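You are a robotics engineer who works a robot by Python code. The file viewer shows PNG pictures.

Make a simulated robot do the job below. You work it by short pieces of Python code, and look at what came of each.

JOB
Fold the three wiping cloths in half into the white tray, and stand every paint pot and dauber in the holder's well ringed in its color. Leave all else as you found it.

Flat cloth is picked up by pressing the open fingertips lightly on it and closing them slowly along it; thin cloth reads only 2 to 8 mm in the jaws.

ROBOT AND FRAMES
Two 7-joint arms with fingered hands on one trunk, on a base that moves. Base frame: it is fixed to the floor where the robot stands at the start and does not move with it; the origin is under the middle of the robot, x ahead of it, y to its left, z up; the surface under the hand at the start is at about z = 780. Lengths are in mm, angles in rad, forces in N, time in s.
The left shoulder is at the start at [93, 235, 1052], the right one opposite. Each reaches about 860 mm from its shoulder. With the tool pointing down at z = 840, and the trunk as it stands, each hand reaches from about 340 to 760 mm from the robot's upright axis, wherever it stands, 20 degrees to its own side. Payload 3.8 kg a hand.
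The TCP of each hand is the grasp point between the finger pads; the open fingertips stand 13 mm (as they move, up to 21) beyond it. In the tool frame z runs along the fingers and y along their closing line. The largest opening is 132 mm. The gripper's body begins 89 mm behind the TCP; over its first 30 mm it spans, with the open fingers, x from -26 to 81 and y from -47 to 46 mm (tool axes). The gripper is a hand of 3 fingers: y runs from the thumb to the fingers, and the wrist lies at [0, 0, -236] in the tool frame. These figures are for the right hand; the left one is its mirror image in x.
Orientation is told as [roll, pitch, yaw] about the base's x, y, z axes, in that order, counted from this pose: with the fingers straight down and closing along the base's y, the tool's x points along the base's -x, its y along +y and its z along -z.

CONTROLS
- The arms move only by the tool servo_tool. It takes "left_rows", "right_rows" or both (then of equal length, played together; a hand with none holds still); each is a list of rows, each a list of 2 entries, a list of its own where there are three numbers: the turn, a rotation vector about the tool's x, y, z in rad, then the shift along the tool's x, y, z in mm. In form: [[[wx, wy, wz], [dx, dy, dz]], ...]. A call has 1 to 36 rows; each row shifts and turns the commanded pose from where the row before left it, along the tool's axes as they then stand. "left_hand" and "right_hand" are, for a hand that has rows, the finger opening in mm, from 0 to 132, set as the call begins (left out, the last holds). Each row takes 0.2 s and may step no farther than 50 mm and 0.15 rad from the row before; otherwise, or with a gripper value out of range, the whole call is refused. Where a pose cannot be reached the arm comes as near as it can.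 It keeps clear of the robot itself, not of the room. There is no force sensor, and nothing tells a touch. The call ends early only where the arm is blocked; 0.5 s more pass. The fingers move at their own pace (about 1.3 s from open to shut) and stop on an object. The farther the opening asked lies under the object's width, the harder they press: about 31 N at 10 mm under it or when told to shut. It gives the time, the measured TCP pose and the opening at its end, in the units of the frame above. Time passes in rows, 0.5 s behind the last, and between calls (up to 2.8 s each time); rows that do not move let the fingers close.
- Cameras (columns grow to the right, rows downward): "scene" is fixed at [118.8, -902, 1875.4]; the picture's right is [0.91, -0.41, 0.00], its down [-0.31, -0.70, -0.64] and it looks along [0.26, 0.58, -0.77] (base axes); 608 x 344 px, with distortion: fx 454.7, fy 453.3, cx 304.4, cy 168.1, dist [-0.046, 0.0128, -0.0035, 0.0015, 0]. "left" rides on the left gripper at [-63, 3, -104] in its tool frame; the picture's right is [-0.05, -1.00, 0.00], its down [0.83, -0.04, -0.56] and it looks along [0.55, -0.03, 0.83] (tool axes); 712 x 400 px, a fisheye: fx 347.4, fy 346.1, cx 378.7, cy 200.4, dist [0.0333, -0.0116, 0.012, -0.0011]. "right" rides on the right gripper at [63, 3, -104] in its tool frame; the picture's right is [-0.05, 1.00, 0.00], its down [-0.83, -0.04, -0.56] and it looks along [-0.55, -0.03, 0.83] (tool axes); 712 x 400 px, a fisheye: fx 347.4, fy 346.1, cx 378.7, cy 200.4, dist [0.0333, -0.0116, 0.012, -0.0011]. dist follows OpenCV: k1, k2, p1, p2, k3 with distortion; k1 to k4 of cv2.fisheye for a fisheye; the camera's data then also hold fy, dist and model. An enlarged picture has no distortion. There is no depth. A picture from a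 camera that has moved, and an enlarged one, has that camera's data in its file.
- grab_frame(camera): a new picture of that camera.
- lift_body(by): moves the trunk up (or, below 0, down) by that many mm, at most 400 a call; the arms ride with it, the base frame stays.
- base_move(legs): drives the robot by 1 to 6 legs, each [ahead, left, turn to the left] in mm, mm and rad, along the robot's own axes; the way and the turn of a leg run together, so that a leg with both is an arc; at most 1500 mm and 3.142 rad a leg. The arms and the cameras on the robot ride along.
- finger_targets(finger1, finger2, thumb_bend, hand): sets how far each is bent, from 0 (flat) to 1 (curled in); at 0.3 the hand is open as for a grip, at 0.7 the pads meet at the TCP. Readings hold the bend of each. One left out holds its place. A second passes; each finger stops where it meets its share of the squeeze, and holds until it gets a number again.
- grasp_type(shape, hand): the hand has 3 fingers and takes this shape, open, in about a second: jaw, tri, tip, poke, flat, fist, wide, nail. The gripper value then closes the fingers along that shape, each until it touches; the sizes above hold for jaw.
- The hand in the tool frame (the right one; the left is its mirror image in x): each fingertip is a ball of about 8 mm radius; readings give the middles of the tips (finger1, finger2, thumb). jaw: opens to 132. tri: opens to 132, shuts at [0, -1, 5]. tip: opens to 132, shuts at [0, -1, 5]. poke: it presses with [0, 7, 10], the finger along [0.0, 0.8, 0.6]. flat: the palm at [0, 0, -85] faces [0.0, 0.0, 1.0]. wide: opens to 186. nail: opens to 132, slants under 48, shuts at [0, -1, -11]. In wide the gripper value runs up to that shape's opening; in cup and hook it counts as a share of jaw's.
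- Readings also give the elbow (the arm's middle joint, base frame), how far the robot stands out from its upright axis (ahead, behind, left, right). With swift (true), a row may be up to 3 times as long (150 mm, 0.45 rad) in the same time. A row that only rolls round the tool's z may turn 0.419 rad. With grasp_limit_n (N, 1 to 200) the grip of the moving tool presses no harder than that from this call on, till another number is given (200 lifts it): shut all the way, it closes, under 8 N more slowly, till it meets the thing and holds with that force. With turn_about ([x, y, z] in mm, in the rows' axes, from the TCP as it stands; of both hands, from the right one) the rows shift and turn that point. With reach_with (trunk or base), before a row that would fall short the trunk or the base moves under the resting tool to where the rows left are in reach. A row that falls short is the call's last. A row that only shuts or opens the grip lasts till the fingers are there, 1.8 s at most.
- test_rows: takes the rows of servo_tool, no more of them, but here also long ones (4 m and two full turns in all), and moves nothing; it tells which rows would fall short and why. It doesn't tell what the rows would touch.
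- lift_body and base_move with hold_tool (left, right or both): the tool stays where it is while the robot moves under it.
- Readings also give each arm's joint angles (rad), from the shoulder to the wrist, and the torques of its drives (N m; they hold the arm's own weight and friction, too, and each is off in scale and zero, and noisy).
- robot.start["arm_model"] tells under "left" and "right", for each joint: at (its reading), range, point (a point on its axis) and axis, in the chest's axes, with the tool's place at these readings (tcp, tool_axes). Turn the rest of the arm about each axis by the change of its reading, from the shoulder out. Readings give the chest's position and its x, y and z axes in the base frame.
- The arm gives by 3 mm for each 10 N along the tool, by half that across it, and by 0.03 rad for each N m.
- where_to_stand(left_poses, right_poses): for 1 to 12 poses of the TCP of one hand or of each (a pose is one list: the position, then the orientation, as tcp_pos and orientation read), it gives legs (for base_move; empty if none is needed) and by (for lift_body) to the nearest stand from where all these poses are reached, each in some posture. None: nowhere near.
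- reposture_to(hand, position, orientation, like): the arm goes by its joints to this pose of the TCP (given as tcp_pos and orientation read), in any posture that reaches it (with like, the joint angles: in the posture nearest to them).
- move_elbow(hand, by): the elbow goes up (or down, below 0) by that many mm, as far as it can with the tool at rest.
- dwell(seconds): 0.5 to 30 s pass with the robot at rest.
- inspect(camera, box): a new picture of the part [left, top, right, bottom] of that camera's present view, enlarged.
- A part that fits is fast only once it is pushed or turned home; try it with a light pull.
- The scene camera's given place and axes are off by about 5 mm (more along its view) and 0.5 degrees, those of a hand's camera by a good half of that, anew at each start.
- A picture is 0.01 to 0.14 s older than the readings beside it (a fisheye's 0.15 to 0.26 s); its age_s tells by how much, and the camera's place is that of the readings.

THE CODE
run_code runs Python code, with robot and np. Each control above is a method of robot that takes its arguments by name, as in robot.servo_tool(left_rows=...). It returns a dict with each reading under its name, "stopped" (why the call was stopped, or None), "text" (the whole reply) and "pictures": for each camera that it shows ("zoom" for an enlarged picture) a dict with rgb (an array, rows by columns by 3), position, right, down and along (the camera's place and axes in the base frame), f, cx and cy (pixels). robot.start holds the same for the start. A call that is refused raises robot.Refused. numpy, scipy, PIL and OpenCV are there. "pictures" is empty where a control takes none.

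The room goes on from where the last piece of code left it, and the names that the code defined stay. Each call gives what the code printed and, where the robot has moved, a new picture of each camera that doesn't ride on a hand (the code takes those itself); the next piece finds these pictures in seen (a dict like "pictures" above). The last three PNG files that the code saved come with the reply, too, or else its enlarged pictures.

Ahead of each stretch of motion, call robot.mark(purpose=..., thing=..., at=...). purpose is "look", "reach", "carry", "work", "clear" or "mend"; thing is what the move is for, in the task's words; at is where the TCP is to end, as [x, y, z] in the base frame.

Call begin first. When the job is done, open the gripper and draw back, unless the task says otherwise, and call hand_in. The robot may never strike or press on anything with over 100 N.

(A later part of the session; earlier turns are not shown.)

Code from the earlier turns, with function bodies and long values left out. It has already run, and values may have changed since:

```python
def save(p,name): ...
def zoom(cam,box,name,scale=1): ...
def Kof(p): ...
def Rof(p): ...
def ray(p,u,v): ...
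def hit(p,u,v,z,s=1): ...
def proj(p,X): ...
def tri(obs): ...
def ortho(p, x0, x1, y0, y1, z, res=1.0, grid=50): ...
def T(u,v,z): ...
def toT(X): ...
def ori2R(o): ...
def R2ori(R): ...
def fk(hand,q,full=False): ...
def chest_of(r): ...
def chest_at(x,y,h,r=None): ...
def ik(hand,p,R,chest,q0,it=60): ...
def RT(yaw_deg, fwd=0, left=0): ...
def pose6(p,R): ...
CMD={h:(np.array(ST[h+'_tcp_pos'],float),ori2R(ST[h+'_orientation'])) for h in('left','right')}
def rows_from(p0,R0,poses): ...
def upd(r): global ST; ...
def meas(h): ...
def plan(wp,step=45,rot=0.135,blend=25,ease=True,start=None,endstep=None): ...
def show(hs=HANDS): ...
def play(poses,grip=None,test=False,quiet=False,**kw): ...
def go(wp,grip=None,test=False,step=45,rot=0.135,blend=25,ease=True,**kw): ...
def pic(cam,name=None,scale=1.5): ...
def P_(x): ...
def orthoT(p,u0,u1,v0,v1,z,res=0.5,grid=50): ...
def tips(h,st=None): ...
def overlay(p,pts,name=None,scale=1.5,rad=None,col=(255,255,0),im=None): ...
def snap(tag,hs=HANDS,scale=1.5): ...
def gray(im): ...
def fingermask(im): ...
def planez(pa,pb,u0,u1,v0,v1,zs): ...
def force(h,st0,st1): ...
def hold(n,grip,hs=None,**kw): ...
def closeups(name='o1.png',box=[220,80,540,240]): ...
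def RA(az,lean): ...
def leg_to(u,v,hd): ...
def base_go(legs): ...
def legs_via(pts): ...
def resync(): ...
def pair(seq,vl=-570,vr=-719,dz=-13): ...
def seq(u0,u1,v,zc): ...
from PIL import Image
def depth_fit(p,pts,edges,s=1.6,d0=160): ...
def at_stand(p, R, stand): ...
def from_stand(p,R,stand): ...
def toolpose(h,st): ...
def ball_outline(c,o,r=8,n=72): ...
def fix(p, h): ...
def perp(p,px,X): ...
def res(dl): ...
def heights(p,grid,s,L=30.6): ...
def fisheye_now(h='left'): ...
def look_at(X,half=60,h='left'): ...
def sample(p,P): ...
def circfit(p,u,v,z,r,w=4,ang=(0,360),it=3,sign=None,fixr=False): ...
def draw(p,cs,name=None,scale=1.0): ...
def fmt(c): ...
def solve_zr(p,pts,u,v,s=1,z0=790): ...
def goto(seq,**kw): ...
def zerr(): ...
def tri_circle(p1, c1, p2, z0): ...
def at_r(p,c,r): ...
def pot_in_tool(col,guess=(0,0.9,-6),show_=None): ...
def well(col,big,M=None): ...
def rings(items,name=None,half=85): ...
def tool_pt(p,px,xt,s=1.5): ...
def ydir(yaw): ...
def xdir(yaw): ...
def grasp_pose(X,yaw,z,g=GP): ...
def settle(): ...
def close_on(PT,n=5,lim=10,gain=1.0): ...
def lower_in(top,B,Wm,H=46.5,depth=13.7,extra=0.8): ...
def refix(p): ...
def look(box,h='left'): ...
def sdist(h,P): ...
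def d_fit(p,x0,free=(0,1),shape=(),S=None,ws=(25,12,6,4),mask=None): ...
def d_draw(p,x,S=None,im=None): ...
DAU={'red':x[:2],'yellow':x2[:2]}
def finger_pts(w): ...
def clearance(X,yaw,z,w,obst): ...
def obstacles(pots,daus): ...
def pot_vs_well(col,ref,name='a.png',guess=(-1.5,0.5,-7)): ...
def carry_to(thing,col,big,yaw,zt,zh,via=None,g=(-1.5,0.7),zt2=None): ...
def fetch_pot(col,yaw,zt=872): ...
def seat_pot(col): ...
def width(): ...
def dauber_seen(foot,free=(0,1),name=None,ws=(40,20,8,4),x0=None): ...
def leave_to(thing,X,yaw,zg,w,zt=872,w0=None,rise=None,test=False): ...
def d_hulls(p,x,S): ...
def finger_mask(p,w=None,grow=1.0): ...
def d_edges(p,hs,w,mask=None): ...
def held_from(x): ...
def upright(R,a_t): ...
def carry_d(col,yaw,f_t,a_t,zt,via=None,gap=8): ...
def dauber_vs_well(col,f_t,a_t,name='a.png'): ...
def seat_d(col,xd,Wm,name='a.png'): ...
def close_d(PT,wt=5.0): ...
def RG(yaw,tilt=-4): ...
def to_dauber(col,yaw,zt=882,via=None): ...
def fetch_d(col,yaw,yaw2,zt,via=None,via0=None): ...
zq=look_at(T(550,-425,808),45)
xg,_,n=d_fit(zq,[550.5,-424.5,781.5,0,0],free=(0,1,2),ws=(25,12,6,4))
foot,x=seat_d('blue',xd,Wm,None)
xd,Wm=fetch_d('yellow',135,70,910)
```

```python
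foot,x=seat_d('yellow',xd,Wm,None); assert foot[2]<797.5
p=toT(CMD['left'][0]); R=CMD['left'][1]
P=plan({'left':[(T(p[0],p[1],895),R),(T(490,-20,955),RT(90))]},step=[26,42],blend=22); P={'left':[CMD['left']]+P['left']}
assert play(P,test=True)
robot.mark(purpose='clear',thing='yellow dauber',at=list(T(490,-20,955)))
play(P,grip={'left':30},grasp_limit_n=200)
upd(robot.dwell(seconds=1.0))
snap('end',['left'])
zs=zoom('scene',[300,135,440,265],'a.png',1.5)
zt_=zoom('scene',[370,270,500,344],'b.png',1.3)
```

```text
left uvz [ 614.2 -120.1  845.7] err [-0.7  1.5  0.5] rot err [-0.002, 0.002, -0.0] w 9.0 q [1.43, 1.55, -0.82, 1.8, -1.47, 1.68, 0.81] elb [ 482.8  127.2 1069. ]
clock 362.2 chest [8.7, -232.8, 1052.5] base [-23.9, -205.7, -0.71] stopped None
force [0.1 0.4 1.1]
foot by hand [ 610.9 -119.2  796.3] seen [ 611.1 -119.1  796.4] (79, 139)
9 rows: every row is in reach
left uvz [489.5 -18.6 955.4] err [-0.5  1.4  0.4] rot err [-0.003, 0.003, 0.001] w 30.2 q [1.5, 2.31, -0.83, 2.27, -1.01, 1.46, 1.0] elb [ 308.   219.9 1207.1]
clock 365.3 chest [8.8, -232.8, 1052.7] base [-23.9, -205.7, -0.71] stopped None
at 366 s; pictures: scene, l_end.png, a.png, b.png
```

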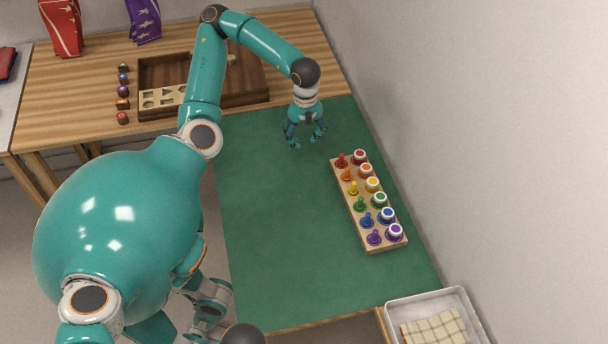

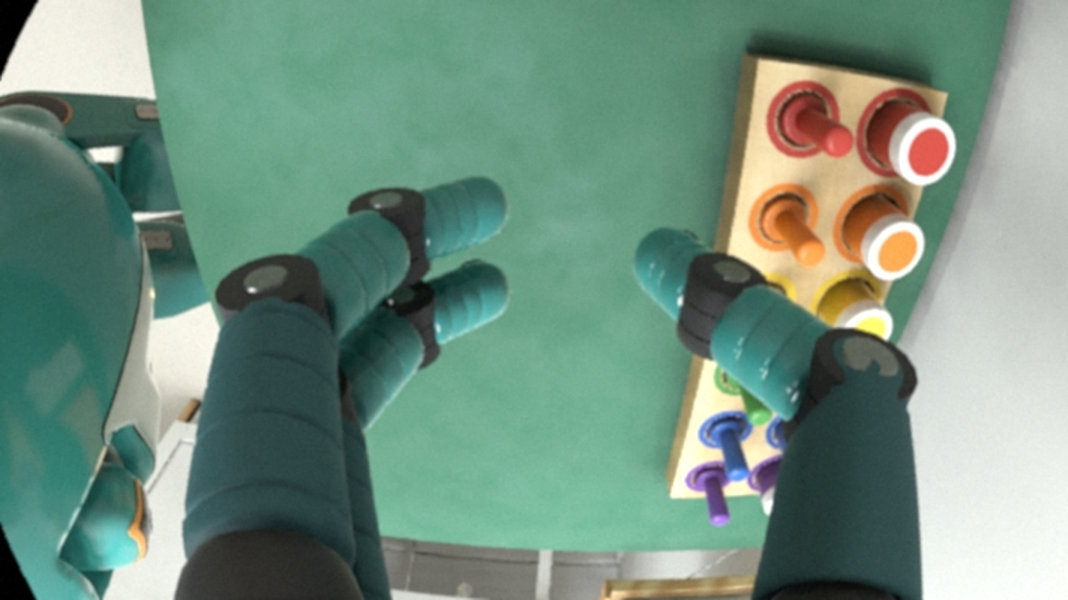

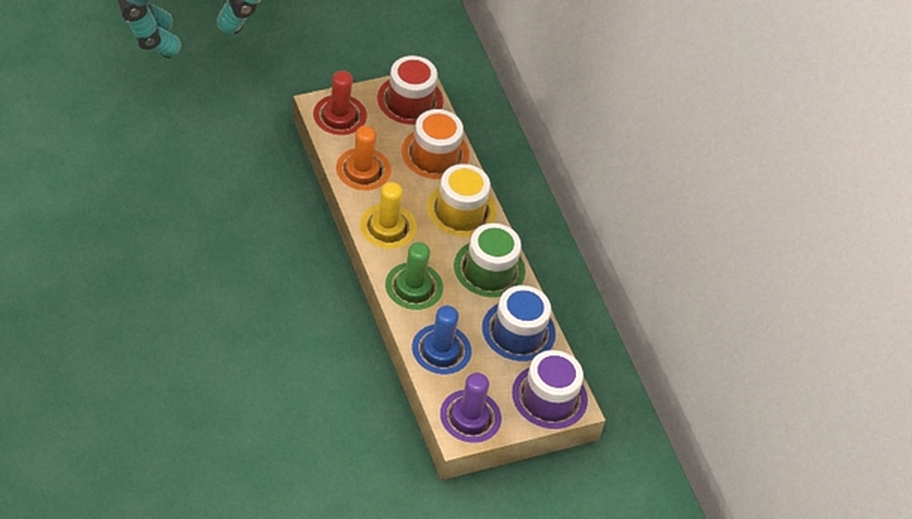

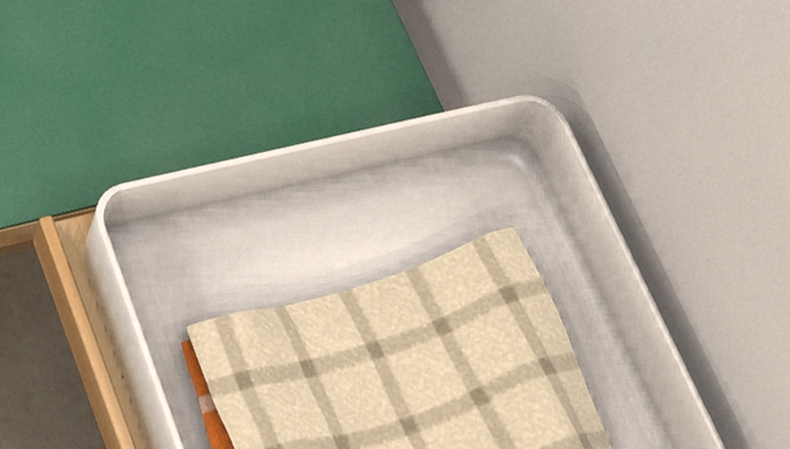

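```python
now=robot.grab_frame(camera='scene')['pictures']['scene']['rgb']; first=robot.start['pictures']['scene']['rgb']
Image.fromarray(np.vstack([first,now])).resize((1216,1376),Image.LANCZOS).save('a.png')
snap('end',['right'])
zt_=look_at(T(660,-645,840),70); Image.fromarray(zt_['rgb']).resize((1068,1068),Image.LANCZOS).save('b.png')
```

```text
Traceback (most recent call last):
  File "code174", line 4, in <module>
    zt_=look_at(T(660,-645,840),70); Image.fromarray(zt_['rgb']).resize((1068,1068),Image.LANCZOS).save('b.png')
  File "code137", line 13, in look_at
    hh=min(half,y,400-y); return look([x-half,y-hh,x+half,y+hh],h)
                                 ~~~~^^^^^^^^^^^^^^^^^^^^^^^^^^^^^
  File "code154", line 11, in look
    z=robot.inspect(camera=h,box=[int(b) for b in box])['pictures']['zoom']; z['st']=dict(ST); return refix(z) if h=='left' else fix(z,h)
      ~~~~~~~~~~~~~^^^^^^^^^^^^^^^^^^^^^^^^^^^^^^^^^^^^
Refused: 467 is not a number from 0 to 400
at 366 s; pictures: a.png, r_end.png
```

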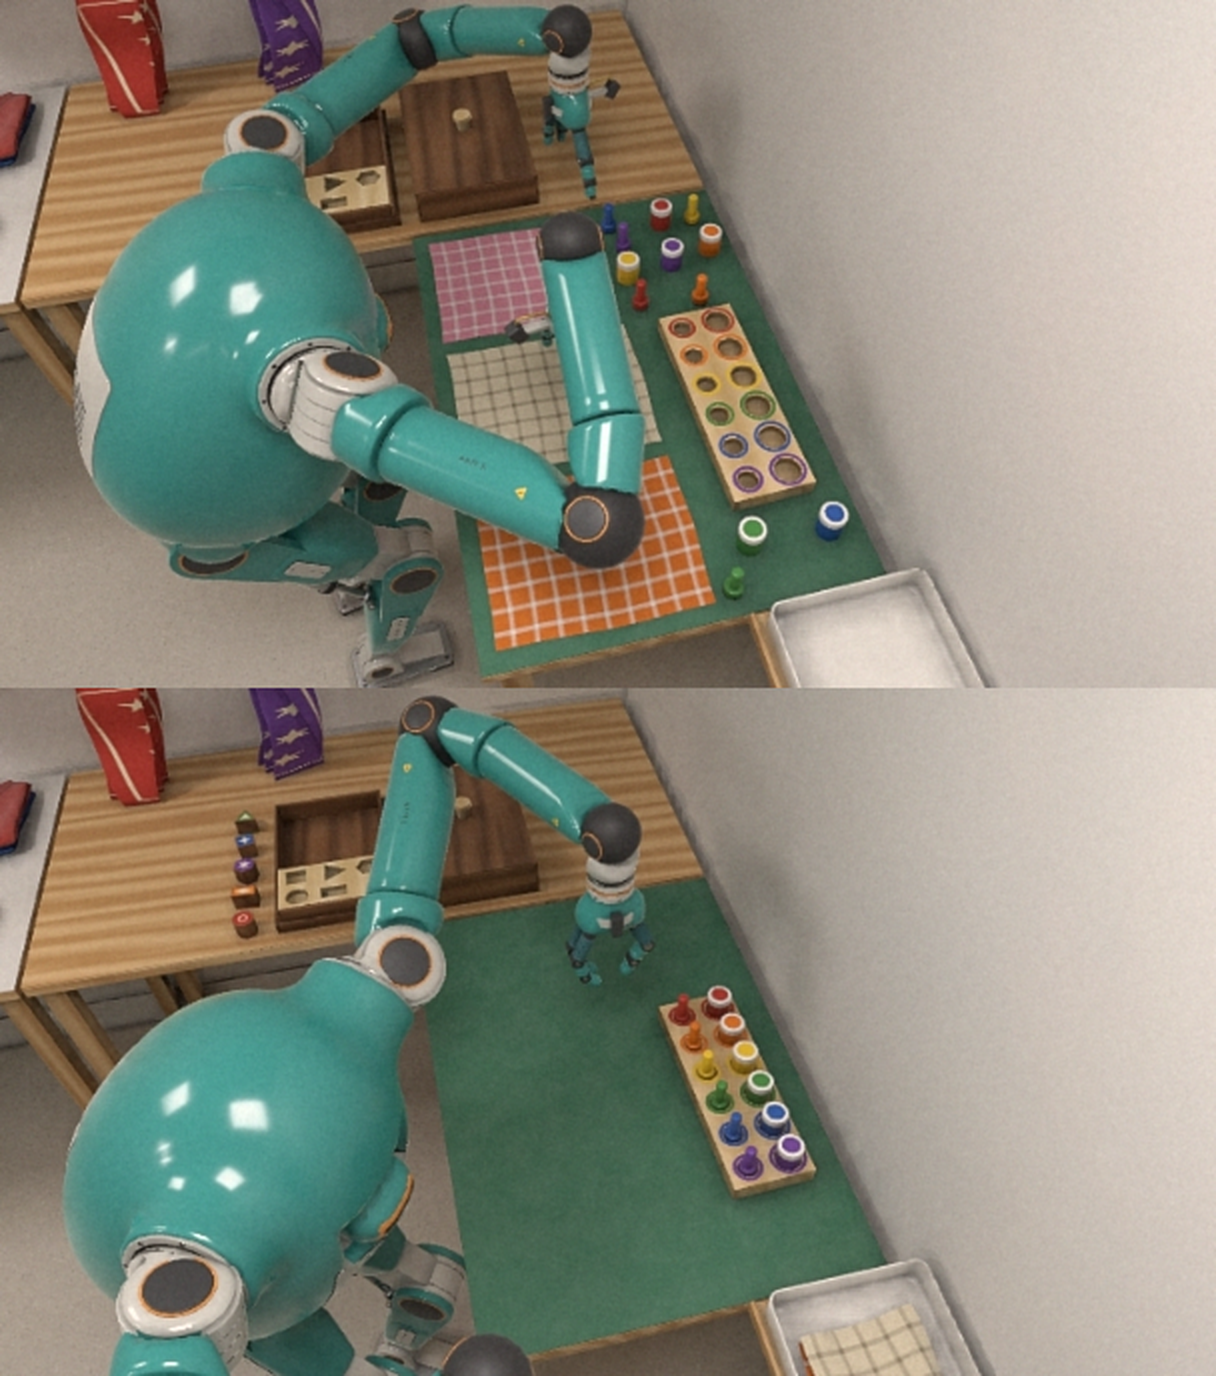

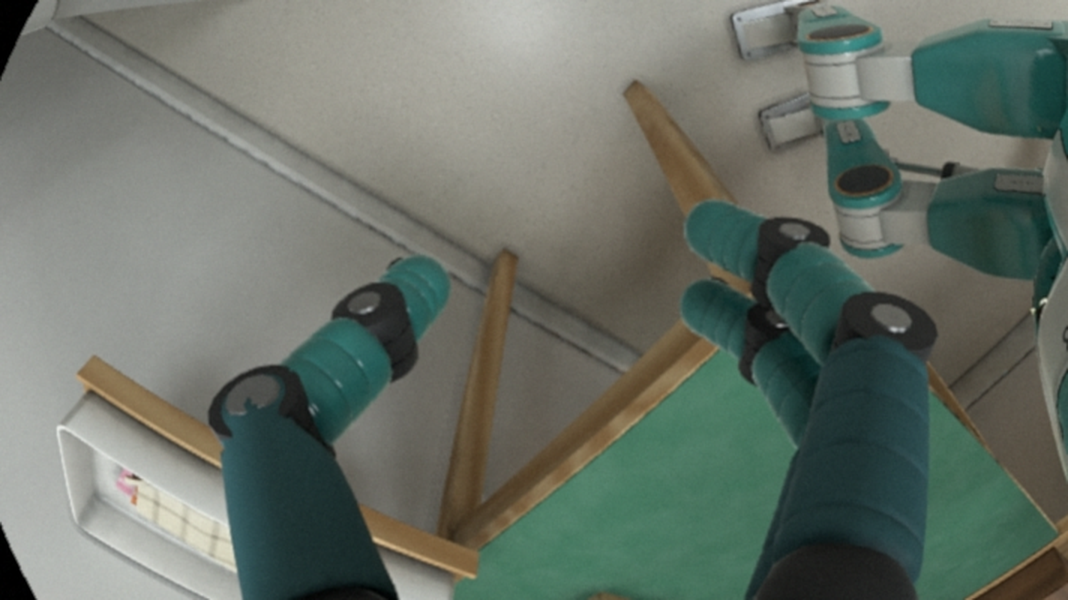

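```python
robot.mark(purpose='clear',thing='holder',at=list(T(430,0,965)))
wp={'left':[(T(430,0,965),RT(80))]}
if go(wp,test=True,step=30): go(wp,grip={'left':110},step=22)
zt_=zoom('right',[30,260,190,400],'b.png',1.4)
zs=zoom('scene',[300,135,440,265],'a.png',1.3)
```

```text
4 rows: every row is in reach
left uvz [429.6   2.6 965.1] err [-0.4  2.6  0.1] rot err [-0.003, -0.003, -0.004] w 109.4 q [1.74, 2.49, -0.96, 2.44, -0.95, 1.53, 0.82] elb [ 248.1  241.3 1195. ]
clock 367.6 chest [8.9, -232.7, 1051.8] base [-23.9, -205.7, -0.71] stopped None
at 368 s; pictures: scene, b.png, a.png
```

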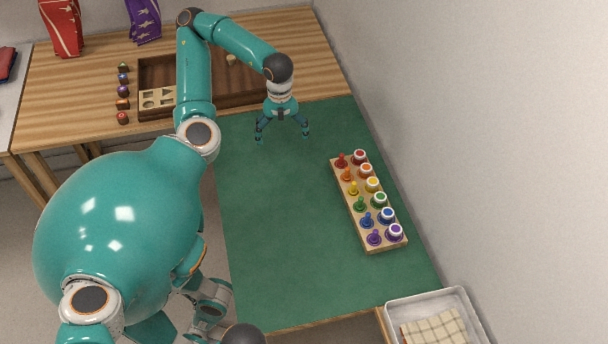

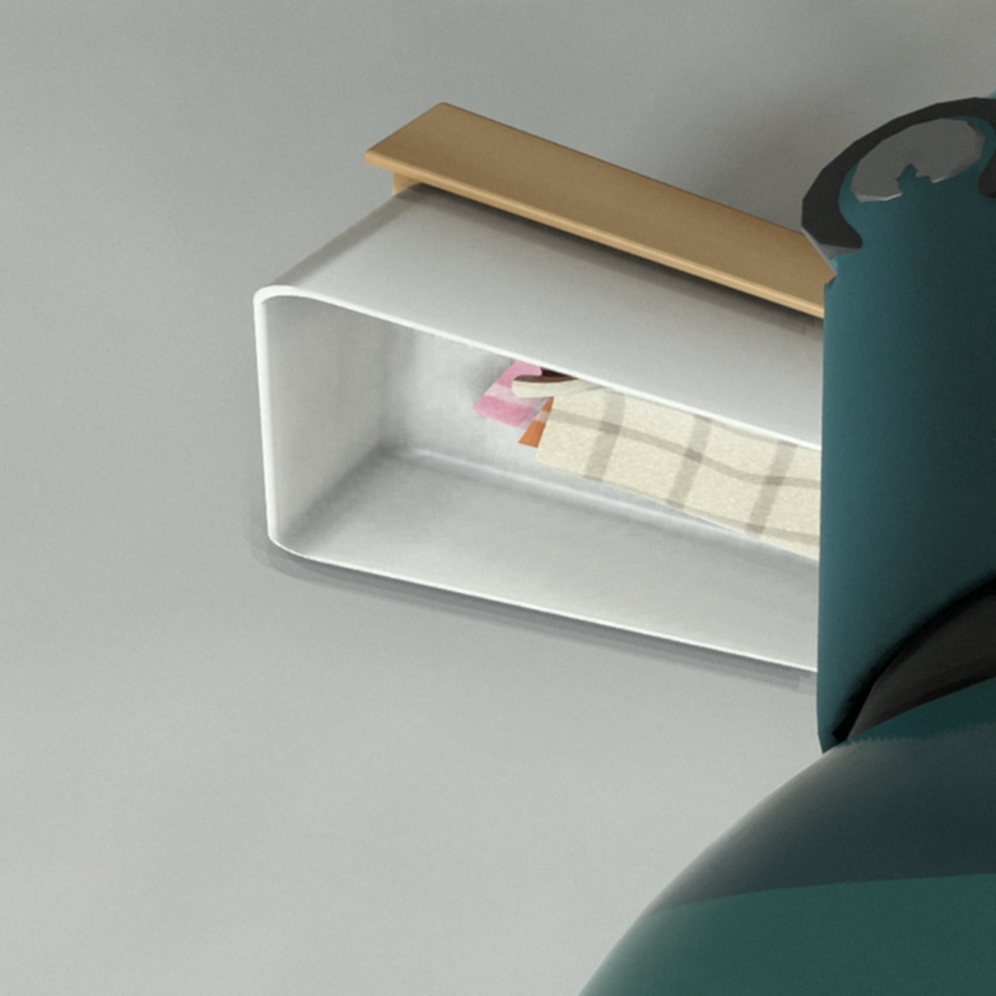

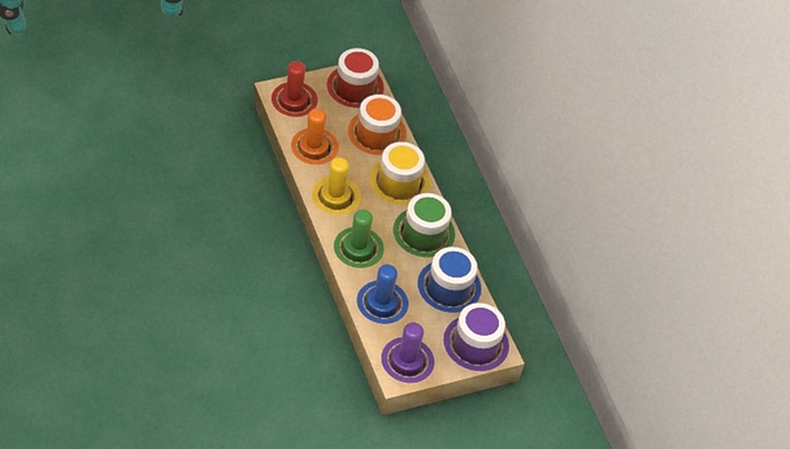

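Request:
hand_in()

```text
Handed in.
```

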